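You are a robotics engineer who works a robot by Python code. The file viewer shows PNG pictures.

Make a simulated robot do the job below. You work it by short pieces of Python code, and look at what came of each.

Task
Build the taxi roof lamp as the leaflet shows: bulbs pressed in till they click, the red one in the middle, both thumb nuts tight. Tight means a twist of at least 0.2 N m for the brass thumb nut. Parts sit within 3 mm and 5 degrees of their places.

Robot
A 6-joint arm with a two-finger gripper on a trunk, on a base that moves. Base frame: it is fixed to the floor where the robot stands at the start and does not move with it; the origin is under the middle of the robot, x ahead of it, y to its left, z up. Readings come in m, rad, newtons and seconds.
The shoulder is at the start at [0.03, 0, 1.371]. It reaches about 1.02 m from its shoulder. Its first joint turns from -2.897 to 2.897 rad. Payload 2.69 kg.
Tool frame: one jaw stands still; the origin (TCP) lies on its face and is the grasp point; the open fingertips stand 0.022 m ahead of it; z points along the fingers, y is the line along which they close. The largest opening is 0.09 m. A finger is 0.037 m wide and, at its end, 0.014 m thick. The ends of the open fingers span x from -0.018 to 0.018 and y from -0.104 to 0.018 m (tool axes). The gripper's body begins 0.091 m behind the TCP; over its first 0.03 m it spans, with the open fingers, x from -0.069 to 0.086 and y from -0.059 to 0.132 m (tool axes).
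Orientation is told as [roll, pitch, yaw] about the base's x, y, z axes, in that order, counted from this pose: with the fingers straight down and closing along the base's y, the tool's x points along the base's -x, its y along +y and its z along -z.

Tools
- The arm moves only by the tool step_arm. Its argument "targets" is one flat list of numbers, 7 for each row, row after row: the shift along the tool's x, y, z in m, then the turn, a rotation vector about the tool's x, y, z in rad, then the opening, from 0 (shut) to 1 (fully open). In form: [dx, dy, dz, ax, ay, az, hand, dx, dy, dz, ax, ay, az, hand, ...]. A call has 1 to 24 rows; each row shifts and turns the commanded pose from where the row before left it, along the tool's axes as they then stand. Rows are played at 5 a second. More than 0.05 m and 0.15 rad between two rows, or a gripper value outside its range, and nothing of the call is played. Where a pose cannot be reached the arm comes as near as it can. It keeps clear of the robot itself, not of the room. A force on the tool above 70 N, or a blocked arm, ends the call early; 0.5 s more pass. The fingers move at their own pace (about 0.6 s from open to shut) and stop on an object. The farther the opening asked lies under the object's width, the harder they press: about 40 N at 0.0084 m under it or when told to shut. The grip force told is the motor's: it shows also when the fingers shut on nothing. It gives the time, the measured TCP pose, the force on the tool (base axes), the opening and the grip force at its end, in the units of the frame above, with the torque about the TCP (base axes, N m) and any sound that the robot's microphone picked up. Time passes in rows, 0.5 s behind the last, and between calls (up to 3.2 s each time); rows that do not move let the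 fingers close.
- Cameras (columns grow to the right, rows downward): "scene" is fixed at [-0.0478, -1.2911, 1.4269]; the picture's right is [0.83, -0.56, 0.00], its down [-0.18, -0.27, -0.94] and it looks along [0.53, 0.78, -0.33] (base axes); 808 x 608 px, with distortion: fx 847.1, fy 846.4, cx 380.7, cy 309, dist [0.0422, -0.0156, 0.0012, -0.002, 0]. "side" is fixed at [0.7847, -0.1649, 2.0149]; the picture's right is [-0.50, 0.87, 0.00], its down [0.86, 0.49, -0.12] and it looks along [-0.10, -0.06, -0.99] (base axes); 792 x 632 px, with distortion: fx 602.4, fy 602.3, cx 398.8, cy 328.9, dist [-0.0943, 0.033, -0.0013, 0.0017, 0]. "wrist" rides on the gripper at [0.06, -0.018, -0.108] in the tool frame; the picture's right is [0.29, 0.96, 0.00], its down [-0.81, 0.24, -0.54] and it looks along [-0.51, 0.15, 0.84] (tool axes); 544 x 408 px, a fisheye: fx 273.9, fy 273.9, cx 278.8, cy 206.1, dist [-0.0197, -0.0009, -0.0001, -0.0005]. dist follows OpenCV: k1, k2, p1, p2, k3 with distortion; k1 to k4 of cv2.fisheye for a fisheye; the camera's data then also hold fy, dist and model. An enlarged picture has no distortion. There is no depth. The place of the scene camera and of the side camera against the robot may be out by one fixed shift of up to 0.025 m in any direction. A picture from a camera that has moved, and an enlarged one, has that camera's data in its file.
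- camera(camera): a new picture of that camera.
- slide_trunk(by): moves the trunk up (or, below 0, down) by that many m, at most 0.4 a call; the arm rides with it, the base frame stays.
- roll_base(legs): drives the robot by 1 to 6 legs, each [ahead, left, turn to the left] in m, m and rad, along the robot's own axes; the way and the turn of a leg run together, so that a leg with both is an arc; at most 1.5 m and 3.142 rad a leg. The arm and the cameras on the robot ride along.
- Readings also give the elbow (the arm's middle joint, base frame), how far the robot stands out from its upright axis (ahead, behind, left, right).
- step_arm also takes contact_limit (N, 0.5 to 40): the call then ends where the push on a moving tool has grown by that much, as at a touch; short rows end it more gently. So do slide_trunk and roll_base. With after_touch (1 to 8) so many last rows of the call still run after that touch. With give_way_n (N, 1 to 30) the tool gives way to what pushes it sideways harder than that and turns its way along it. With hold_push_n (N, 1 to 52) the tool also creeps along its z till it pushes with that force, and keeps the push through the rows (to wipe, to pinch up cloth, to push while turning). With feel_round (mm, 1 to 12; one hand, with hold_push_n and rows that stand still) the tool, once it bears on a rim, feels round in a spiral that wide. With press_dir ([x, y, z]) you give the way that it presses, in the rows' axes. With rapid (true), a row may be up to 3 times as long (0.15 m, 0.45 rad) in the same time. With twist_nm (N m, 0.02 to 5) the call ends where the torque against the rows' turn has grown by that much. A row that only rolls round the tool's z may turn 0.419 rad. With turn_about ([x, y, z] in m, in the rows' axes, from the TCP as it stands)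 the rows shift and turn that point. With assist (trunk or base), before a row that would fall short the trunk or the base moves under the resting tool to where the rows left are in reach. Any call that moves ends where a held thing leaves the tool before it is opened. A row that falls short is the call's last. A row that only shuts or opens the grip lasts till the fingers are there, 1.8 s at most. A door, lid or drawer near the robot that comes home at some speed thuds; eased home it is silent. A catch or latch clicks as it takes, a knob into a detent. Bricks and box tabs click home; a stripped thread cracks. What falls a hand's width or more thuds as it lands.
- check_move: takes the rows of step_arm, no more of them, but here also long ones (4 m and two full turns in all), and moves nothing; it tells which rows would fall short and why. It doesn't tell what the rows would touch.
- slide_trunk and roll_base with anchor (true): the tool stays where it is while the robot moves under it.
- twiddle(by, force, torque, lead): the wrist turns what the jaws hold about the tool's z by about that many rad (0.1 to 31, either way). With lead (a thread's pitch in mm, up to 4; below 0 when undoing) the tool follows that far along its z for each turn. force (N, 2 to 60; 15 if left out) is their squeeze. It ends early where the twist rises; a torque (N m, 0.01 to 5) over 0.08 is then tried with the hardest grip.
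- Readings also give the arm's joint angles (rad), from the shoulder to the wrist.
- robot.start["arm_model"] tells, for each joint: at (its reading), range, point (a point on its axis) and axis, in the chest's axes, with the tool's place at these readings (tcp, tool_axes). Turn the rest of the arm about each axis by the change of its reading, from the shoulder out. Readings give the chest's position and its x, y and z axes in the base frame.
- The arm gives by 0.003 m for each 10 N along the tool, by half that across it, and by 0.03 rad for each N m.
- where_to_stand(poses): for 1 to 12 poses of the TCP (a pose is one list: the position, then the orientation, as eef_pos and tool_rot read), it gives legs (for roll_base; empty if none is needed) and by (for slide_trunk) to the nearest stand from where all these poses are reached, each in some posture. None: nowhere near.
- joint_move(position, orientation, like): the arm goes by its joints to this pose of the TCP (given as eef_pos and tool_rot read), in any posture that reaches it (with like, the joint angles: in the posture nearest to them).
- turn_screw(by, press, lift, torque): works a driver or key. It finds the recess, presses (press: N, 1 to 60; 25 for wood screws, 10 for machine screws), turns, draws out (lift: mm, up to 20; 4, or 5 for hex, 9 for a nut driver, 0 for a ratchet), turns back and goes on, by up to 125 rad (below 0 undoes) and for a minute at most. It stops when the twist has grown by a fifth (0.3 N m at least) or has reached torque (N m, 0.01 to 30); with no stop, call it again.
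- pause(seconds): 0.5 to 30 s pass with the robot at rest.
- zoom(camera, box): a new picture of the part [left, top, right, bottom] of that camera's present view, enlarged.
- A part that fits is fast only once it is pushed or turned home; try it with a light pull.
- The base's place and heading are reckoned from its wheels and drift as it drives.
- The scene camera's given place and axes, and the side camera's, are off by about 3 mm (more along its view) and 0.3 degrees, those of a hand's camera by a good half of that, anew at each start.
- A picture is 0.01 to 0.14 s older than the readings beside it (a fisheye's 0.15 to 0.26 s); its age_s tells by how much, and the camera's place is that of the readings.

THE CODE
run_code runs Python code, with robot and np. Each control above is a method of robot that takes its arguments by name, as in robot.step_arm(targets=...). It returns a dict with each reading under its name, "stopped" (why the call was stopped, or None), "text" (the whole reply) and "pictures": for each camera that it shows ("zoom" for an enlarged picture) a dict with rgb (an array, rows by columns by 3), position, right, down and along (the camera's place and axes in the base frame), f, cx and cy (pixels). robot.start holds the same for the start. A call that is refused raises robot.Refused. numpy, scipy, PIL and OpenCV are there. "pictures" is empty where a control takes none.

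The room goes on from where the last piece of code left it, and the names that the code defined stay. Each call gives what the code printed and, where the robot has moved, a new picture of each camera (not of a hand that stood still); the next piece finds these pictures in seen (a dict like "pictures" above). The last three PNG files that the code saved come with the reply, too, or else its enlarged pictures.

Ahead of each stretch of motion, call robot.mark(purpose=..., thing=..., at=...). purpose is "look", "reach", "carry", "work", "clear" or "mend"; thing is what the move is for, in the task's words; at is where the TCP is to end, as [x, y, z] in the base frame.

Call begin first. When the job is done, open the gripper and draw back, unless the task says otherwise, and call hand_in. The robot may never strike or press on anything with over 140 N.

Request:
begin()

```text
The code runs in /workdir/runs/start0.
clock: 0.0
eef_pos: [0.2854, -0.3832, 1.1986]
tool_rot: [0.003, 0.002, -0.001]
ft_force: [-0.6, -0.1, -0.5]
torque: [-0.02, 0.0, -0.03]
opening: 0.0899
grip_force: 0.1
joint angles: [0.983, 0.44, 0.0, 2.086, 0.0, 0.614, -0.983]
elbow: [0.146, -0.1761, 1.7217]
trunk travel left (down, up): [-0.44, 0.1]
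robot x, y, heading: [-0.0031, 0.002, -0.005]
stands out: [0.376, 0.27, 0.27, 0.49]
chest position: [0.0029, -0.0007, 1.37]
chest axes: [[1.0, 0.0, -0.0017], [0.0, 1.0, 0.002], [0.0017, -0.002, 1.0]]
at 0 s; pictures: scene, wrist, side
```

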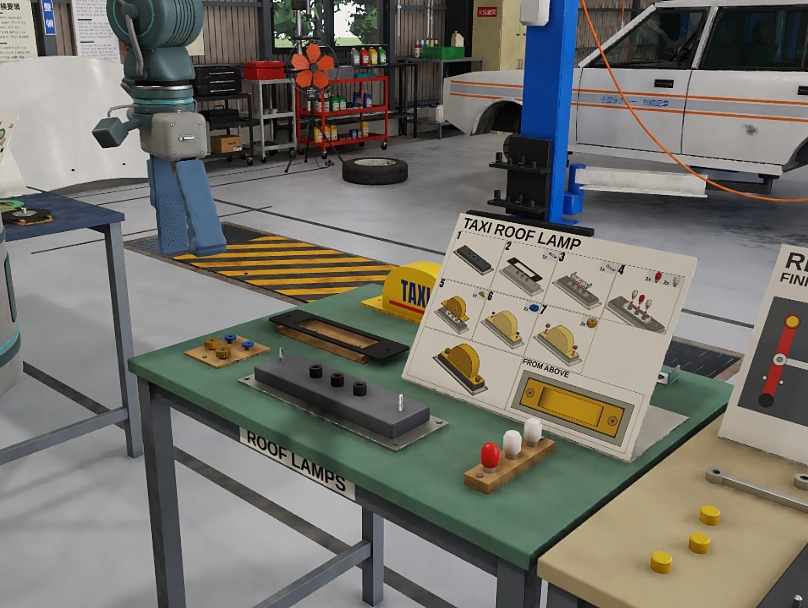

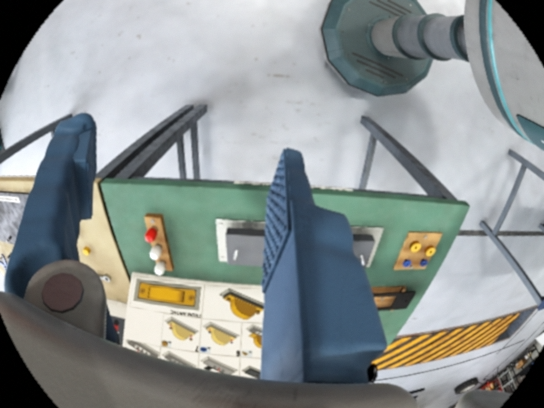

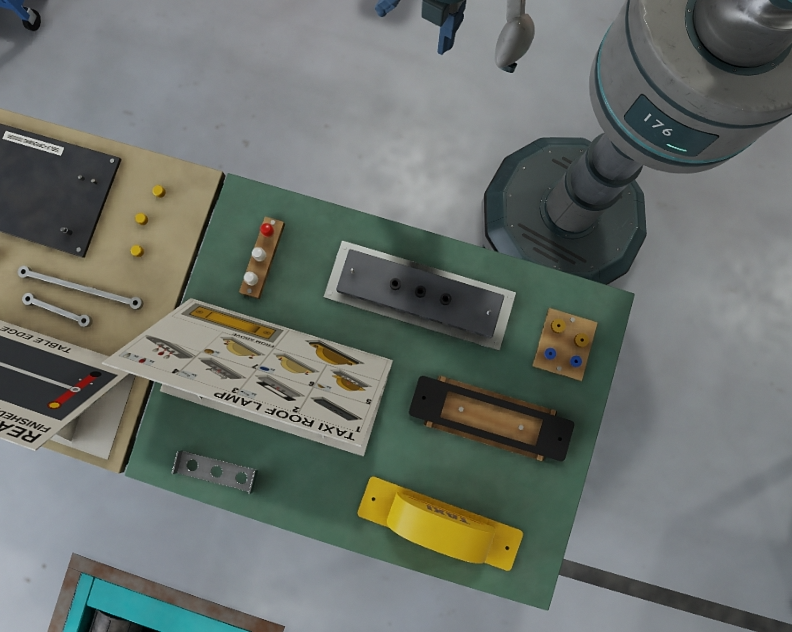

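```python
from PIL import Image
print(robot.start.keys())
print(robot.start['arm_model'])
def Z(cam,box,name):
    r=robot.zoom(camera=cam,box=box)
    p=r['pictures']['zoom']
    Image.fromarray(p['rgb']).save(name)
    return p
p=Z('scene',[400,200,710,470],'a.png')
print({k:v for k,v in p.items() if k!='rgb'},p['rgb'].shape)
p=Z('scene',[430,220,570,320],'b.png')
p=Z('scene',[550,240,690,350],'c.png')
```

```text
dict_keys(['stopped', 'text', 'clock', 'eef_pos', 'tool_rot', 'ft_force', 'torque', 'opening', 'grip_force', 'joint angles', 'elbow', 'trunk travel left (down, up)', 'robot x, y, heading', 'stands out', 'chest position', 'chest axes', 'pictures', 'arm_model'])
{'at': [0.98332, 0.44, 0.0, 2.08654, -0.00017, 0.61383, -0.98314], 'range': [[-2.86234, 2.86234], [-1.46608, 2.05949], [0.0, 0.0], [0.03491, 2.56563], [-2.86234, 2.86234], [-2.00713, 2.00713], [-3.00197, 3.00197]], 'point': [[0.0279, 0.0024, -0.1724], [0.0276, 0.0027, 0.0007], [0.0562, -0.0402, 0.1109], [0.1426, -0.1701, 0.3514], [0.199, -0.2547, 0.2766], [0.2808, -0.3774, 0.069], [0.2809, -0.3776, -0.001]], 'axis': [[0.0017, -0.002, -1.0], [0.8323, 0.5543, 0.0003], [0.0, 0.0, 0.0], [0.8323, 0.5543, 0.0003], [0.3212, -0.4819, -0.8152], [0.8323, 0.5544, 0.0003], [0.0023, -0.003, -1.0]], 'slides': [False, False, False, False, False, False, False], 'tcp': [0.2813, -0.3781, -0.1689], 'tool_axes': [[-1.0, 0.0, -0.0023], [0.0, 1.0, -0.003], [0.0023, -0.003, -1.0]]}
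{'position': array([-0.0478, -1.2911,  1.4269]), 'right': array([ 0.8273, -0.5617,  0.    ]), 'down': array([-0.1839, -0.2709, -0.9449]), 'along': array([ 0.5307,  0.7817, -0.3275]), 'f': 1911.8, 'cx': 11.9, 'cy': 246.1, 'age_s': 0.025} (609, 808, 3)
at 0 s; pictures: a.png, b.png, c.png
```

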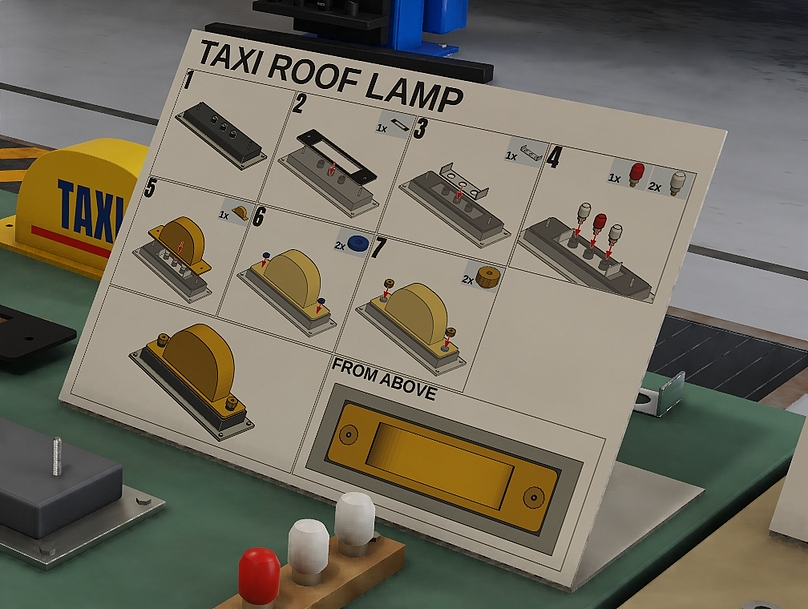

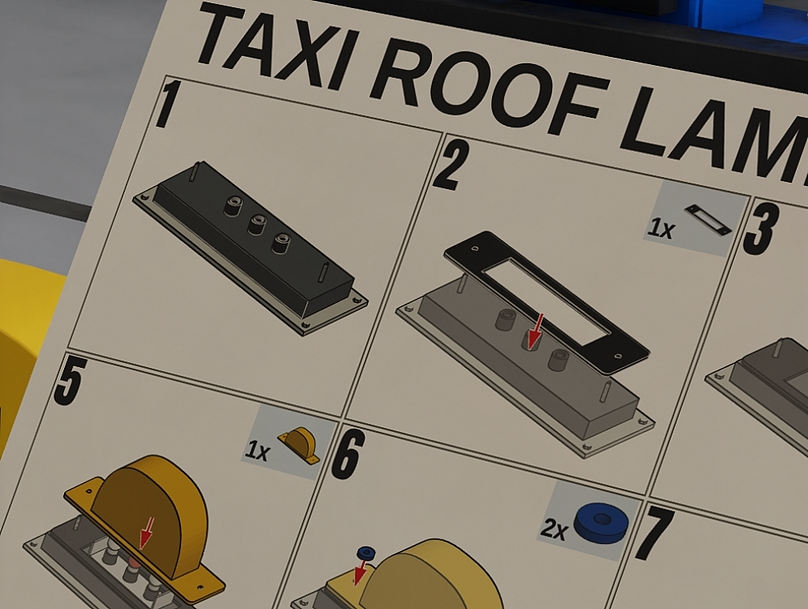

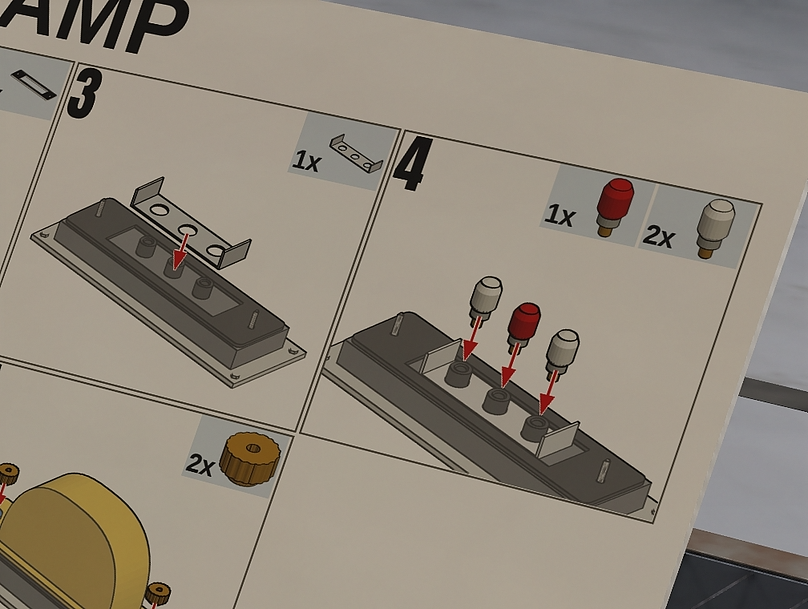

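```python
p=Z('scene',[410,280,550,400],'a.png')
p=Z('scene',[500,300,650,450],'b.png')
p=Z('scene',[230,330,460,460],'c.png')
```

```text
at 0 s; pictures: a.png, b.png, c.png
```

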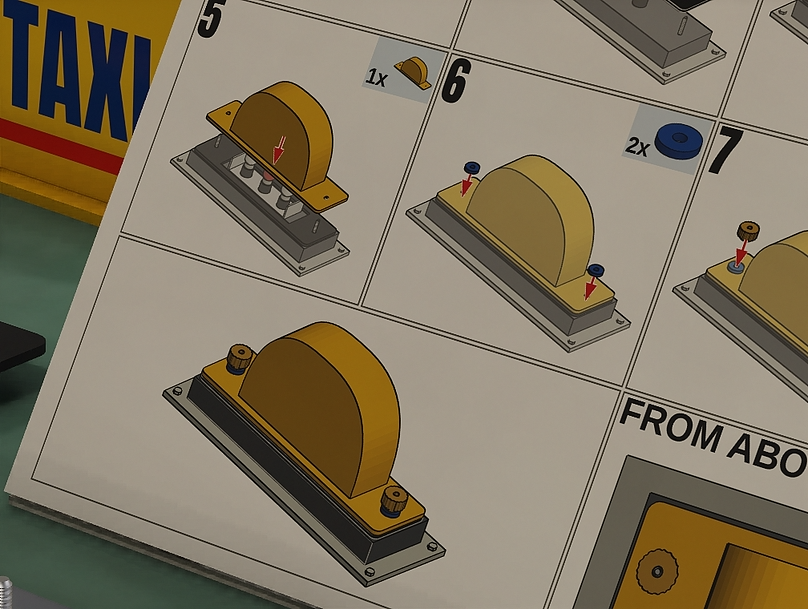

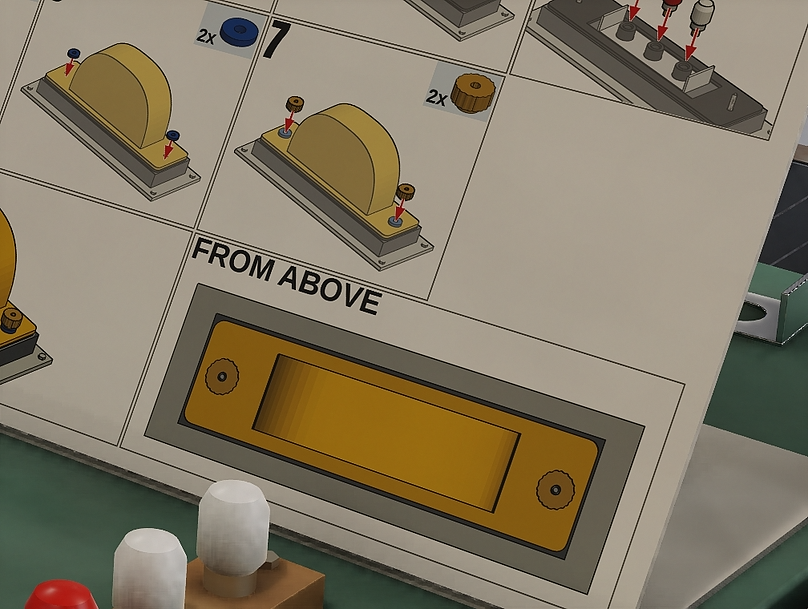

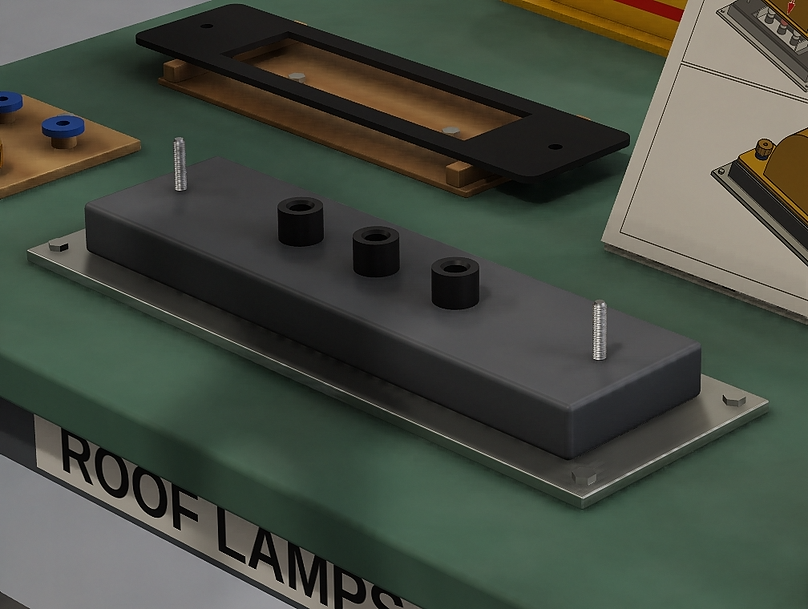

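```python
p=Z('side',[315,220,525,370],'a.png')
p=Z('side',[400,295,610,470],'b.png')
p=Z('side',[345,455,545,590],'c.png')
```

```text
at 0 s; pictures: a.png, b.png, c.png
```

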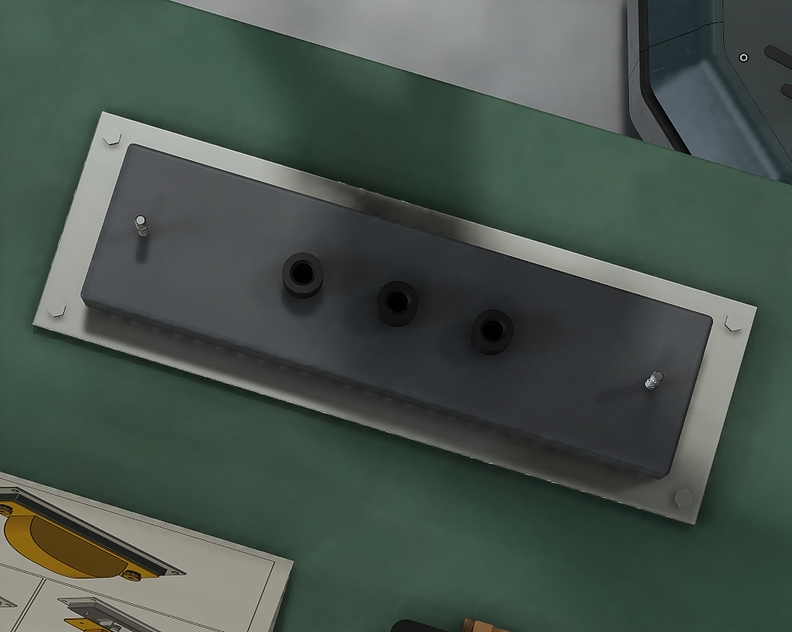

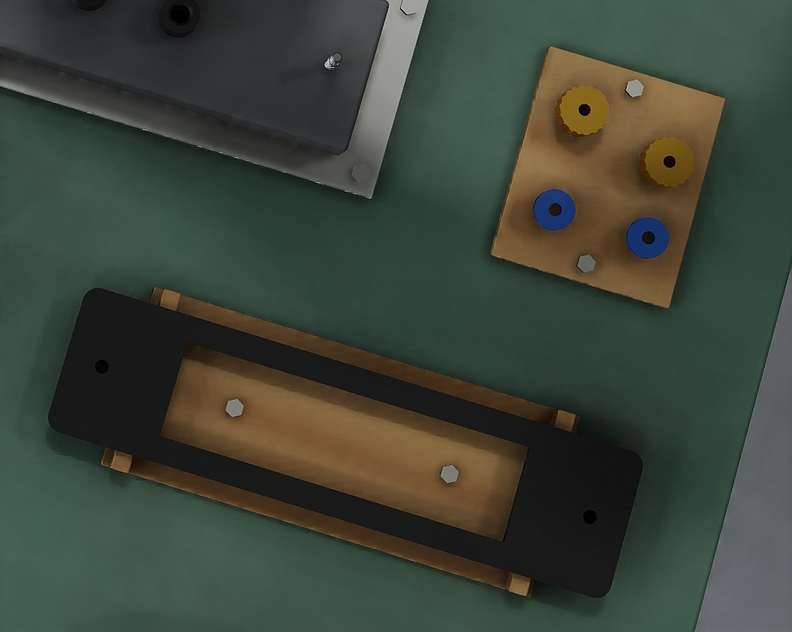

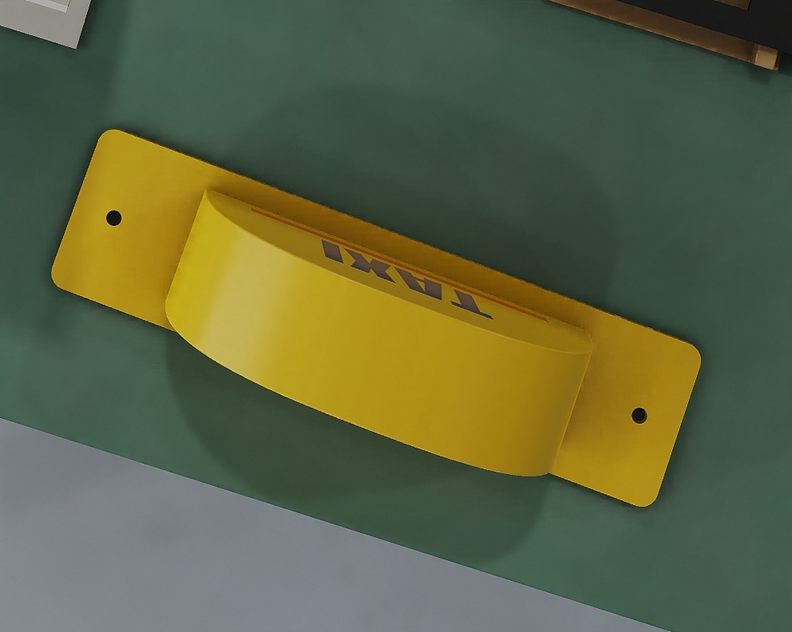

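```python
p=Z('side',[150,425,280,520],'a.png')
p=Z('scene',[450,400,580,505],'b.png')
p=Z('scene',[170,295,300,390],'c.png')
```

```text
at 0 s; pictures: a.png, b.png, c.png
```

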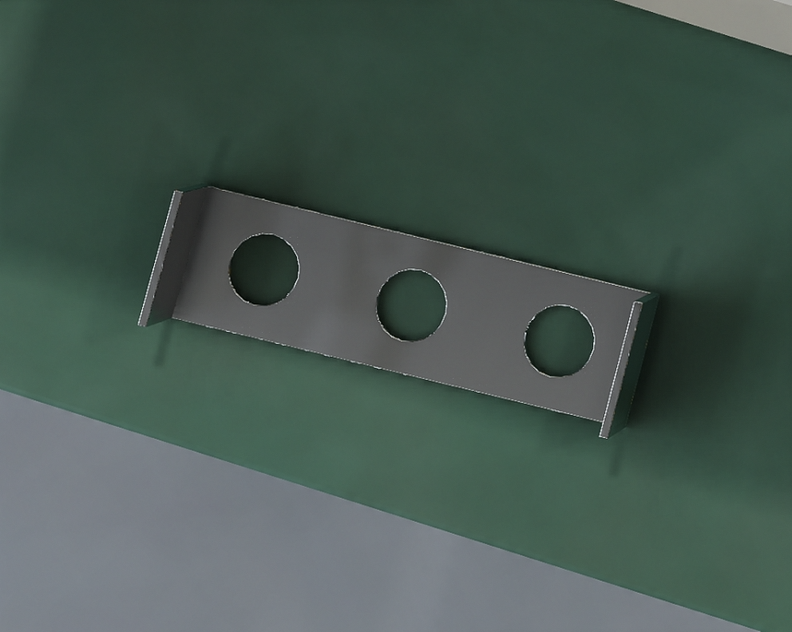

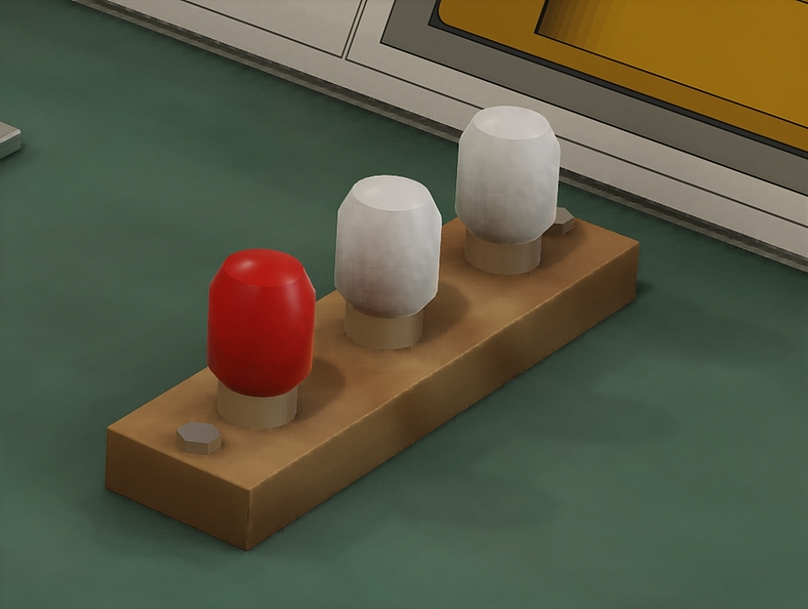

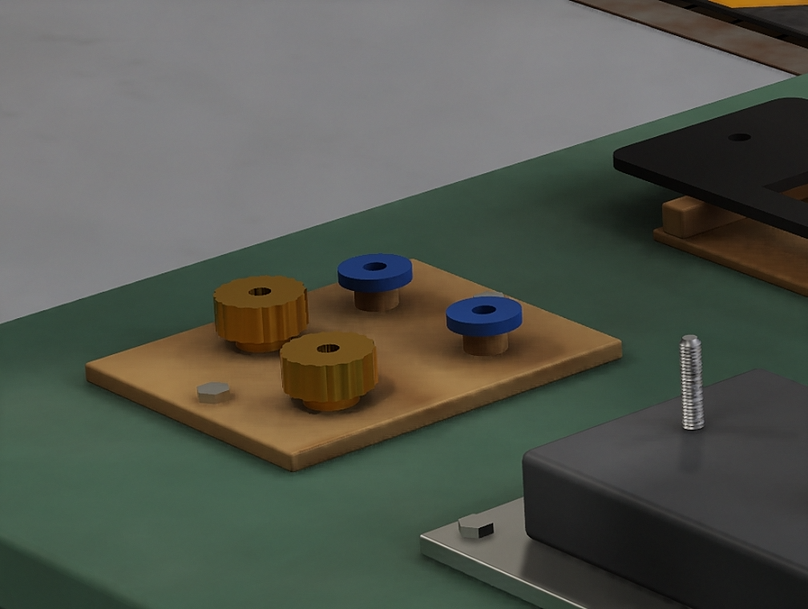

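```python
p=Z('scene',[60,80,290,280],'a.png')
p=Z('side',[350,0,550,100],'b.png')
p=Z('scene',[620,340,720,415],'c.png')
```

```text
at 0 s; pictures: a.png, b.png, c.png
```

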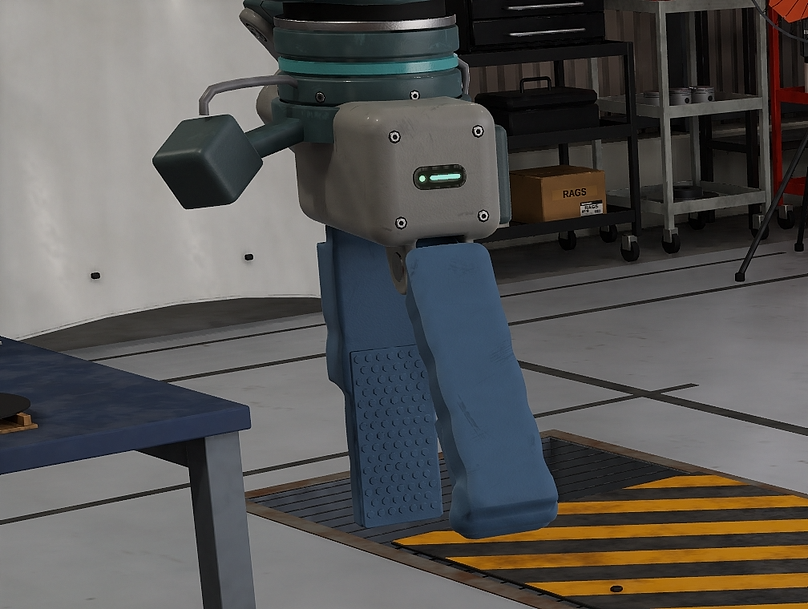

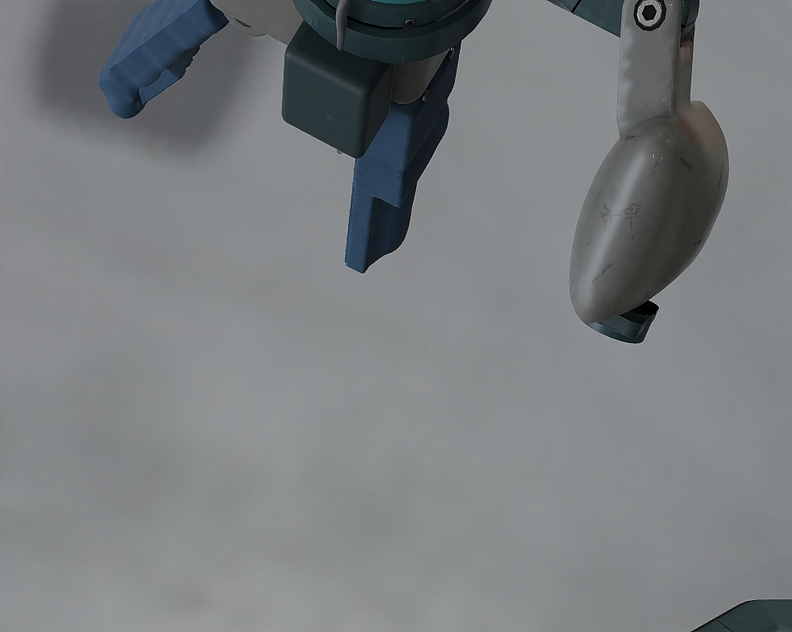

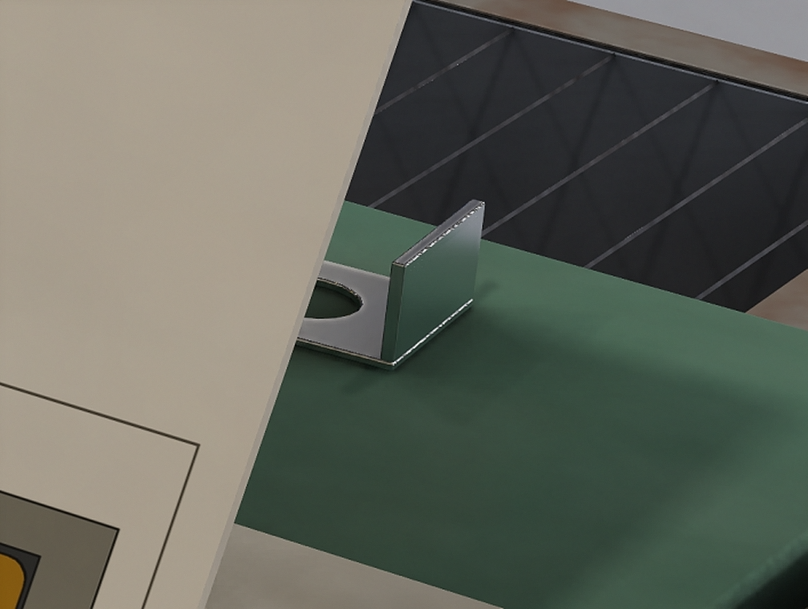

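```python
import cv2
from scipy.spatial.transform import Rotation as Rot
from scipy.optimize import least_squares
np.set_printoptions(precision=4,suppress=True,linewidth=150)
ZP={}
def Z(cam,box,name,gamma=None):
    r=robot.zoom(camera=cam,box=[int(b) for b in box])
    p=r['pictures']['zoom']; p['cam']=cam
    ZP[name]=p
    im=p['rgb']
    if gamma: im=(255*(im/255.)**gamma).astype(np.uint8)
    Image.fromarray(im).save(name+'.png')
    return p
def ray(p,u,v):
    d=np.array(p['right'])*(u-p['cx'])/p['f']+np.array(p['down'])*(v-p['cy'])/p.get('fy',p['f'])+np.array(p['along'])
    return np.array(p['position']),d/np.linalg.norm(d)
def tri(*rays):
    A=np.zeros((3,3));b=np.zeros(3)
    for o,d in rays:
        M=np.eye(3)-np.outer(d,d);A+=M;b+=M@o
    x=np.linalg.solve(A,b)
    res=[np.linalg.norm((np.eye(3)-np.outer(d,d))@(x-o)) for o,d in rays]
    return x,np.array(res)
for c,p in robot.start['pictures'].items(): print(c,{k:v for k,v in p.items() if k!='rgb'})
Z('scene',[232,325,367,427],'s1',0.7);Z('scene',[322,355,457,457],'s2',0.7);Z('wrist',[80,150,480,400],'w0')
print({k:v for k,v in ZP['w0'].items() if k!='rgb'})
```

```text
scene {'position': array([-0.0478, -1.2911,  1.4269]), 'right': array([ 0.8273, -0.5617,  0.    ]), 'down': array([-0.1839, -0.2709, -0.9449]), 'along': array([ 0.5307,  0.7817, -0.3275]), 'f': 847.1, 'cx': 380.7, 'cy': 309.0, 'fy': 846.4, 'dist': array([ 0.0422, -0.0156,  0.0012, -0.002 ,  0.    ]), 'model': 'radial', 'age_s': 0.025}
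wrist {'position': array([ 0.2261, -0.4013,  1.307 ]), 'right': array([-0.2886,  0.9574,  0.0009]), 'down': array([0.8088, 0.2433, 0.5355]), 'along': array([ 0.5125,  0.1553, -0.8445]), 'f': 273.9, 'cx': 278.8, 'cy': 206.1, 'fy': 273.9, 'dist': array([-0.0197, -0.0009, -0.0001, -0.0005]), 'model': 'fisheye', 'age_s': 0.171}
side {'position': array([ 0.7847, -0.1649,  2.0149]), 'right': array([-0.496 ,  0.8683,  0.    ]), 'down': array([ 0.8623,  0.4926, -0.1173]), 'along': array([-0.1018, -0.0582, -0.9931]), 'f': 602.4, 'cx': 398.8, 'cy': 328.9, 'fy': 602.3, 'dist': array([-0.0943,  0.033 , -0.0013,  0.0017,  0.    ]), 'model': 'radial', 'age_s': 0.029}
{'position': array([ 0.2261, -0.4013,  1.307 ]), 'right': array([-0.2886,  0.9574,  0.0009]), 'down': array([0.8088, 0.2433, 0.5355]), 'along': array([ 0.5125,  0.1553, -0.8445]), 'f': 221.8, 'cx': 268.9, 'cy': 168.3, 'age_s': 0.171, 'cam': 'wrist'}
at 0 s; pictures: s1.png, s2.png, w0.png
```

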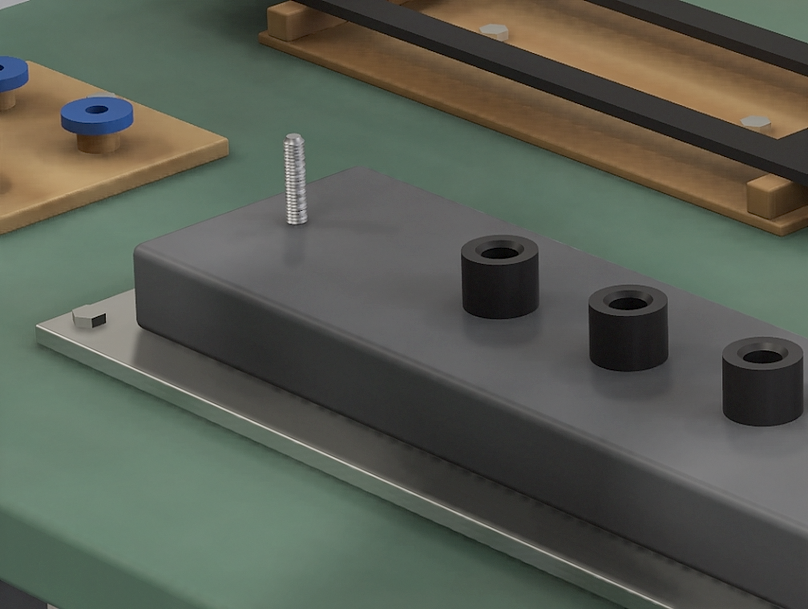

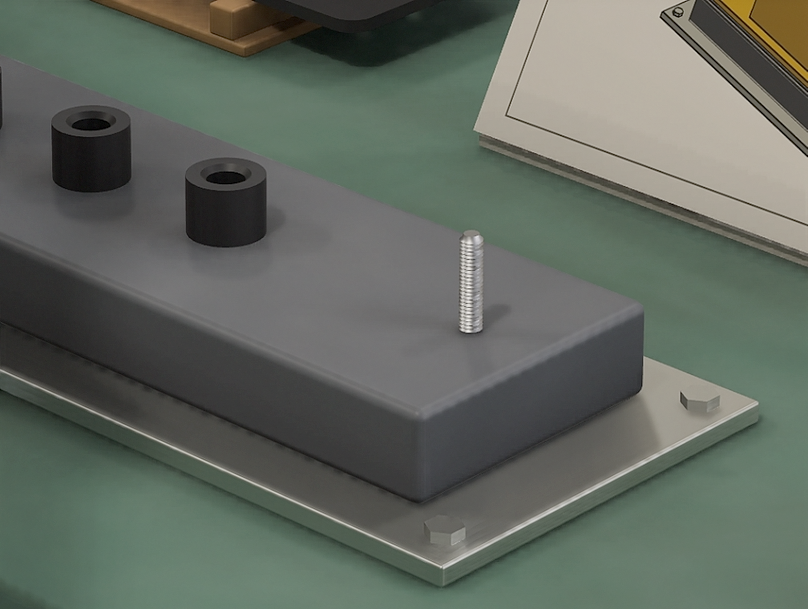

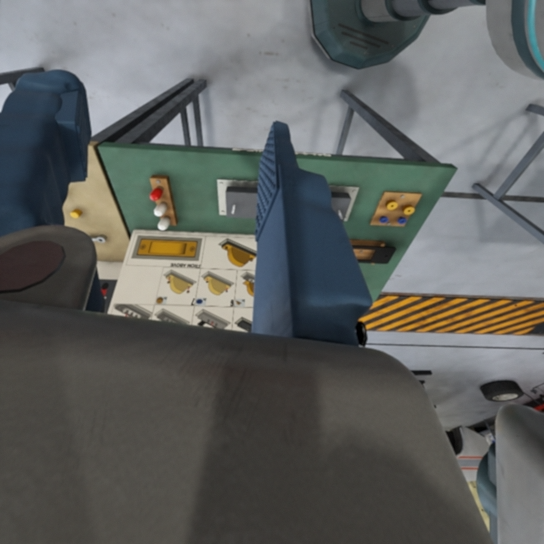

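```python
Z('side',[315,225,447,330],'t1',0.7);Z('side',[395,255,527,360],'t2',0.7);Z('side',[500,290,632,395],'t3',0.7)
```

```text
at 0 s; pictures: t1.png, t2.png, t3.png
```

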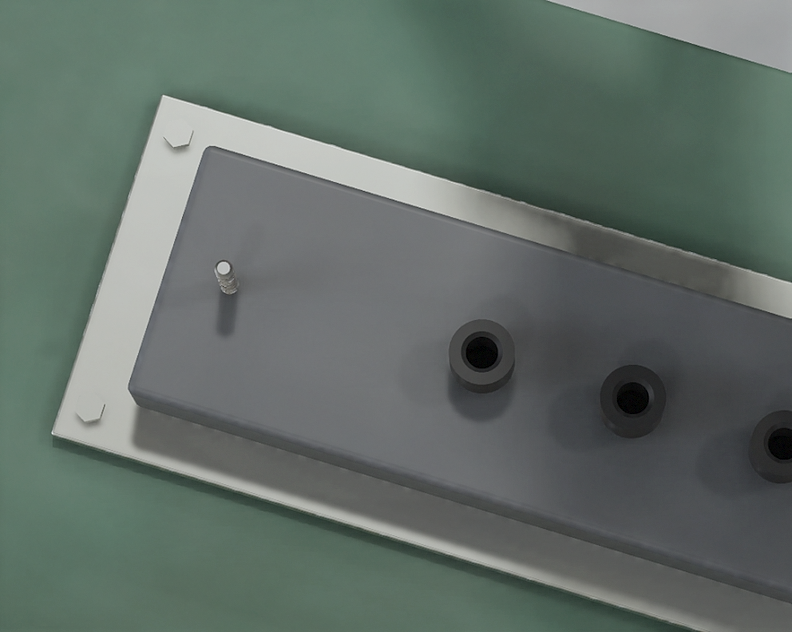

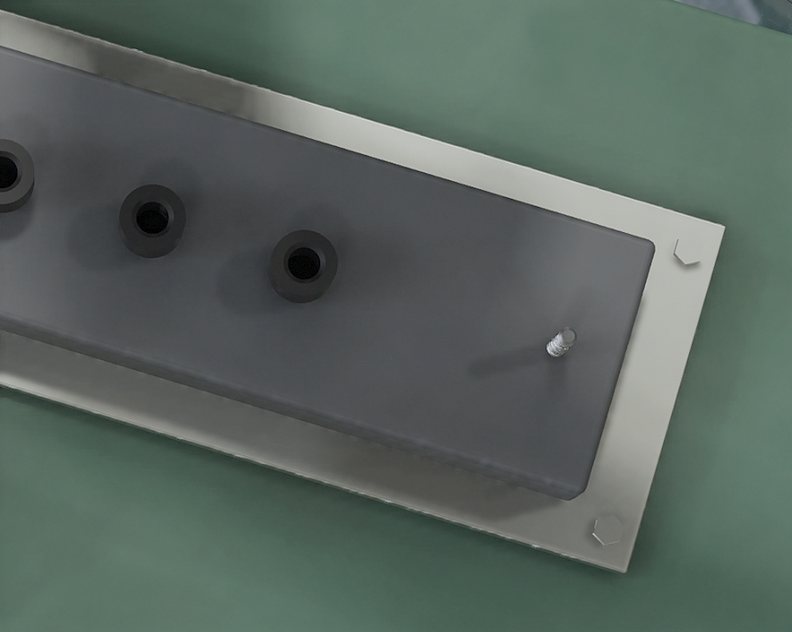

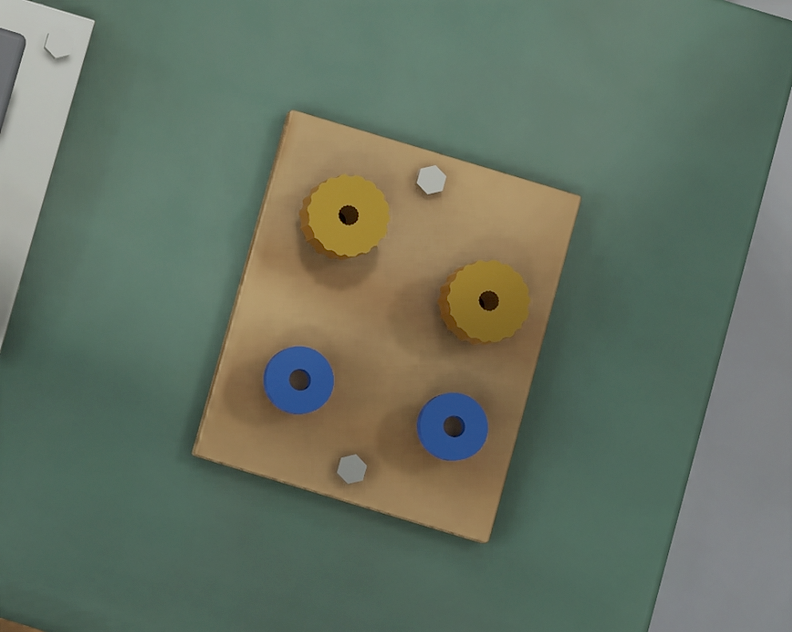

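```python
Z('scene',[165,295,300,397],'s3',0.7);Z('scene',[262,275,422,385],'s4',0.5);Z('scene',[445,400,580,502],'s5',0.8)
```

```text
at 0 s; pictures: s3.png, s4.png, s5.png
```

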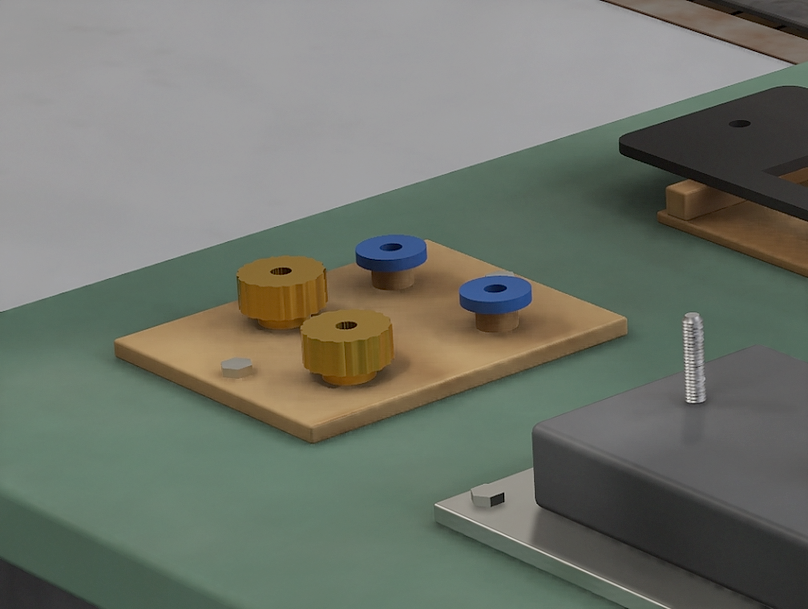

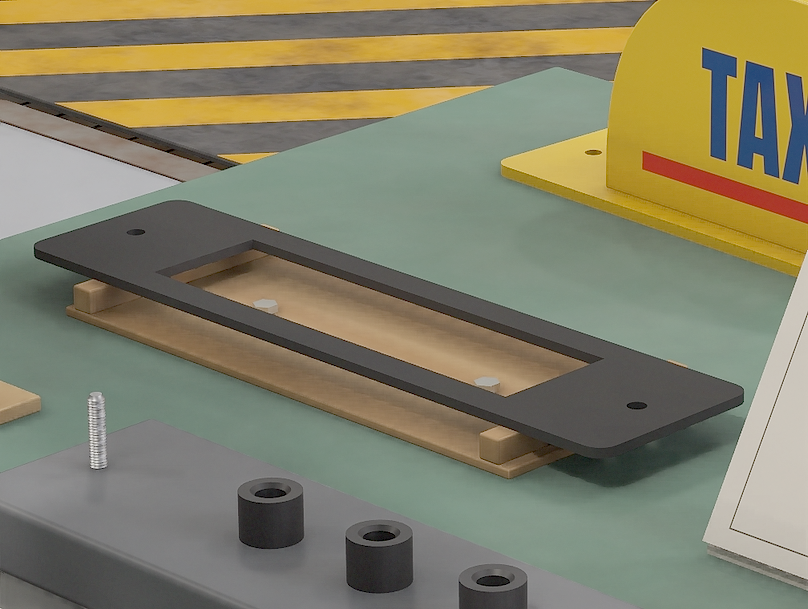

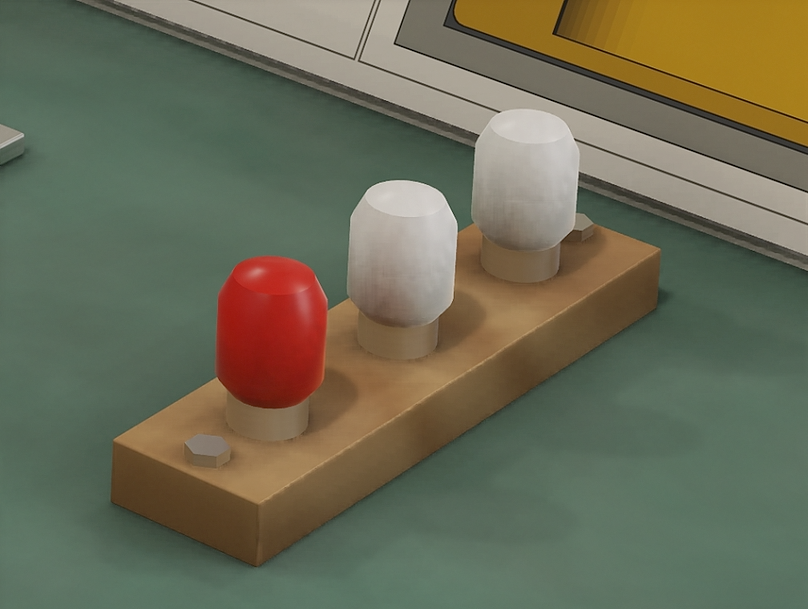

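```python
Z('side',[400,350,585,490],'t4',0.5);Z('side',[195,205,327,310],'t5',0.8);Z('side',[150,420,282,525],'t6',0.7)
```

```text
at 0 s; pictures: t4.png, t5.png, t6.png
```

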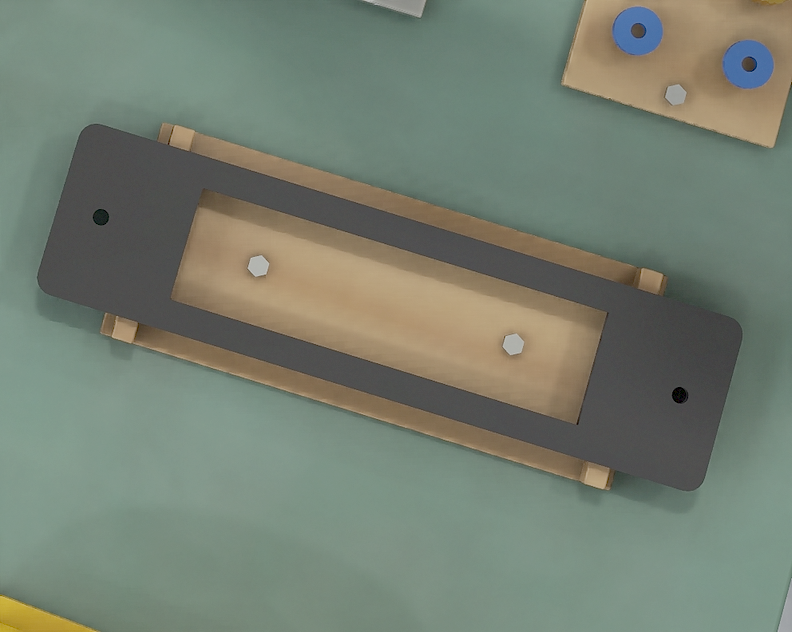

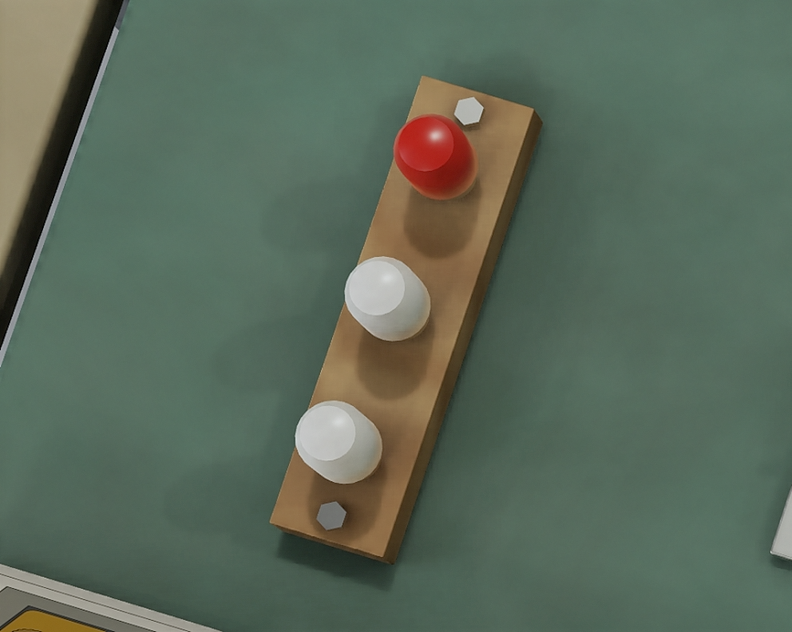

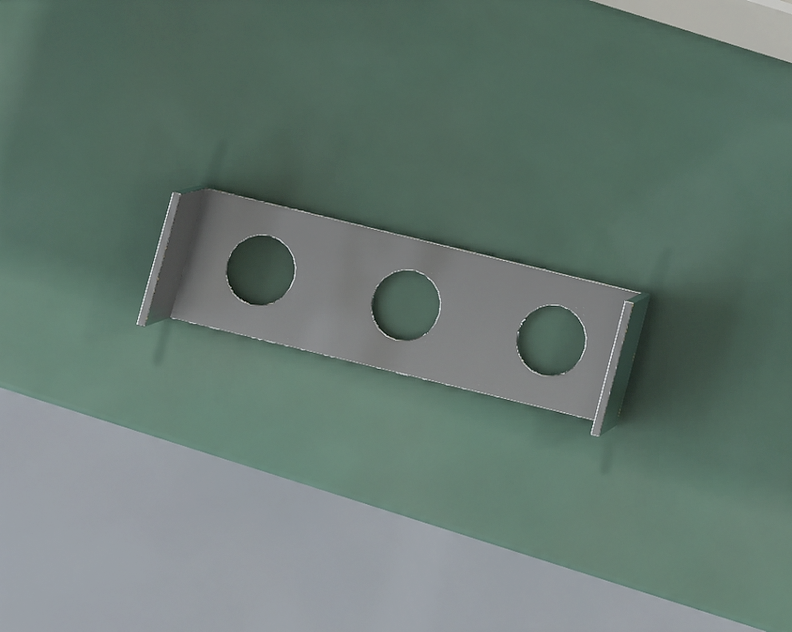

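```python
Z('scene',[340,240,475,342],'s7',0.8);Z('side',[350,455,535,590],'t7',0.8);Z('scene',[610,330,745,432],'s6',0.7)
```

```text
at 0 s; pictures: s7.png, t7.png, s6.png
```

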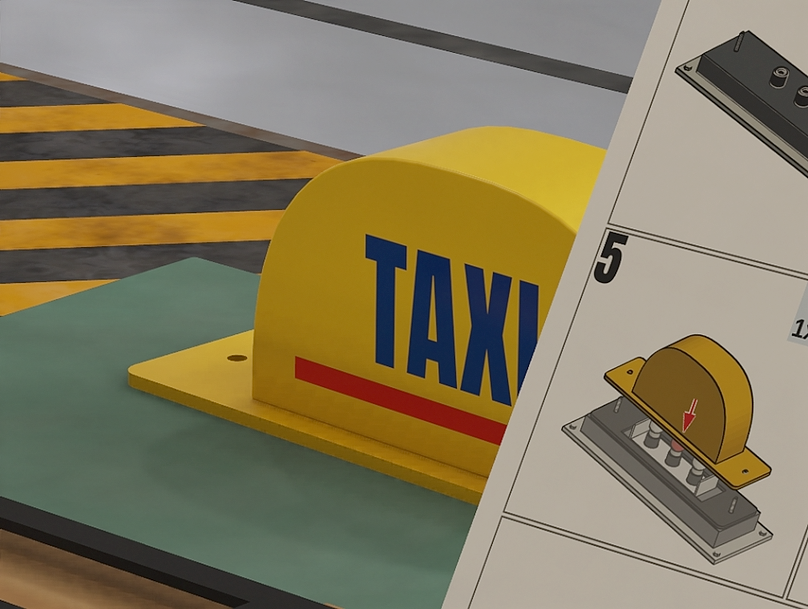

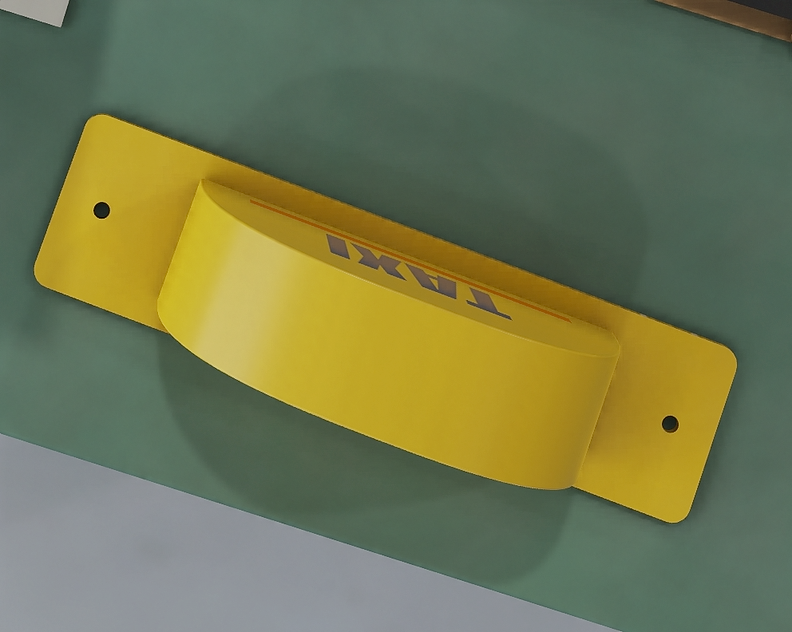

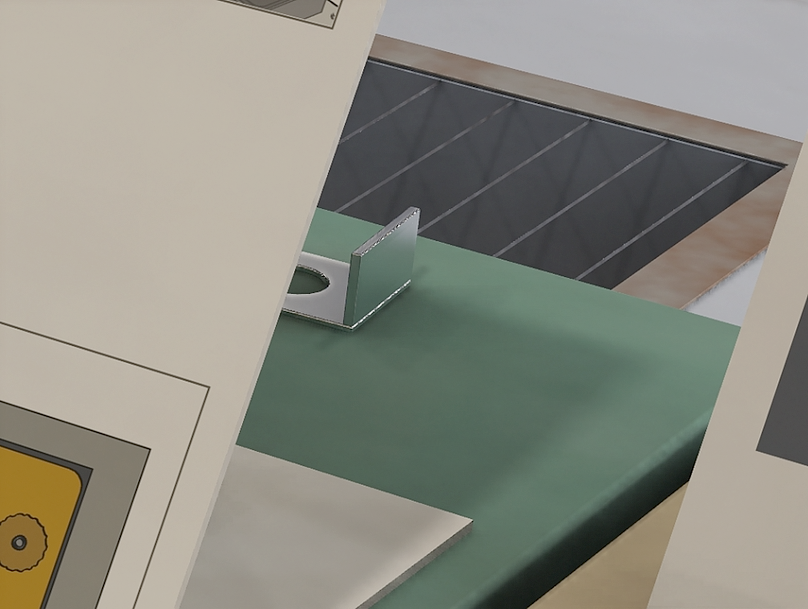

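```python
OBS={
'studL':[('s1',293.5,137),('t2',568.5,335)],
'studR':[('s2',471,234),('t1',224,268)],
'sockL':[('s1',499.5,249.5),('t2',304,262.5)],
'sockM':[('s1',628,300),('t1',633,397)],
'sockR':[('s2',226,173),('t1',481.5,352.5)],
'plFL':[('s1',36,325),('t2',725,226)],
'plFR':[('s2',442,569),('t1',163,96)],
'plBR':[('s2',759,402),('t1',52,434)],
'nutA':[('s3',346.5,325),('t3',348.5,215)],
'nutB':[('s3',281,271),('t3',489,300.5)],
'wasA':[('s3',495.5,289),('t3',300,379.5)],
'wasB':[('s3',391,247.5),('t3',454,426)],
'trayBolt':[('s3',236,364),('t3',431.5,180)],
'gasL':[('s4',136,232),('t4',680,395.5)],
'gasR':[('s4',637,405.5),('t4',101,217)],
'gb1':[('s4',266,303),('t4',513.5,344)],
'gb2':[('s4',487,381.5),('t4',258.5,266)],
'red':[('s5',273,275),('t5',425.5,144)],
'wh1':[('s5',404,198),('t5',377.5,287)],
'wh2':[('s5',527.5,126),('t5',327.5,432)],
'bb1':[('s5',207,445),('t5',468.5,111)],
'domeL':[('s7',237,358),('t7',670,424)],
'refTopBack':[('s6',415.5,208),('t6',141,324)],
'refTopFront':[('s6',354.5,255),('t6',176.5,193)],
}
P={}
for k,o in OBS.items():
    x,res=tri(*[ray(ZP[n],u,v) for n,u,v in o]);P[k]=x;print(k,x,res*1000)
print(np.linalg.norm(P['studL']-P['studR']),np.linalg.norm(P['gasL']-P['gasR']))
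```

```text
studL [ 0.5568 -0.0997  0.8985] [1.5469 1.5469]
studR [ 0.6163 -0.3638  0.8987] [0.9559 0.9559]
sockL [ 0.5757 -0.1829  0.8888] [1.212 1.212]
sockM [ 0.5867 -0.2319  0.8888] [1.1816 1.1816]
sockR [ 0.5979 -0.2806  0.8889] [0.9834 0.9834]
plFL [ 0.4888 -0.0693  0.8466] [1.5262 1.5262]
plFR [ 0.5681 -0.4202  0.846 ] [1.0517 1.0517]
plBR [ 0.6845 -0.3943  0.8461] [0.9187 0.9187]
nutA [0.5089 0.0325 0.8629] [1.628 1.628]
nutB [0.511  0.0857 0.8627] [1.6604 1.6604]
wasA [0.5636 0.045  0.8583] [1.6158 1.6158]
wasB [0.5521 0.0959 0.8583] [1.6465 1.6465]
trayBolt [0.4816 0.0533 0.8495] [1.5593 1.5593]
gasL [0.699  0.1385 0.8576] [1.4455 1.4455]
gasR [ 0.7582 -0.126   0.8578] [1.1341 1.1341]
gb1 [0.7154 0.0648 0.8469] [1.6009 1.6009]
gb2 [ 0.7418 -0.0525  0.8467] [1.2594 1.2594]
red [ 0.6277 -0.5514  0.8933] [0.5765 0.5765]
wh1 [ 0.6763 -0.5403  0.8932] [0.6695 0.6695]
wh2 [ 0.7251 -0.5294  0.8929] [0.5098 0.5098]
bb1 [ 0.6062 -0.5562  0.8603] [0.6875 0.6875]
domeL [0.9287 0.1535 0.8434] [1.1162 1.1162]
refTopBack [ 1.1241 -0.4702  0.8628] [0.3583 0.3583]
refTopFront [ 1.0824 -0.4823  0.8628] [0.0716 0.0716]
0.2706734759697051 0.2711153917845817
at 0 s; pictures: none, as the robot has not moved
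```

```python
Z('wrist',[110,200,200,290],'w1');Z('wrist',[375,205,465,295],'w2');Z('wrist',[195,200,285,290],'w3')
```

```text
at 0 s; pictures: w1.png, w2.png, w3.png
```

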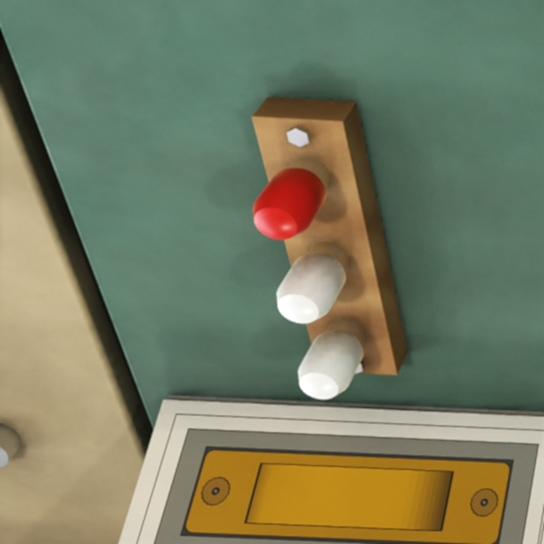

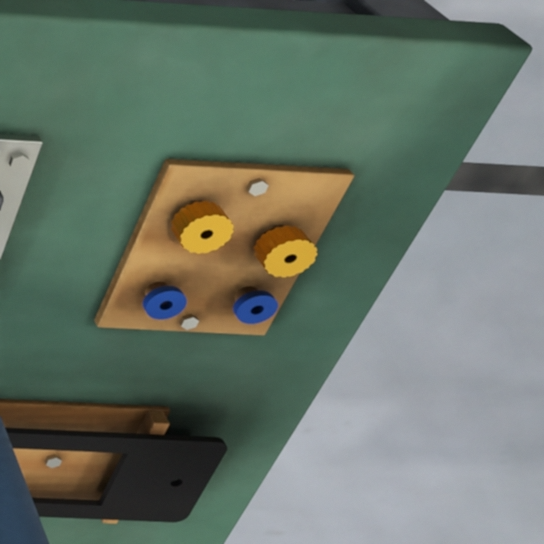

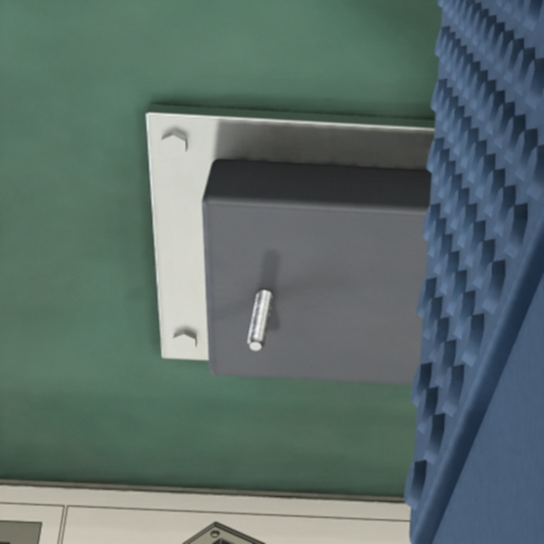

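```python
Z('scene',[120,165,255,267],'g1',0.7);Z('side',[360,0,492,80],'g2',0.7);Z('wrist',[220,130,350,300],'g3',0.7)
```

```text
at 0 s; pictures: g1.png, g2.png, g3.png
```

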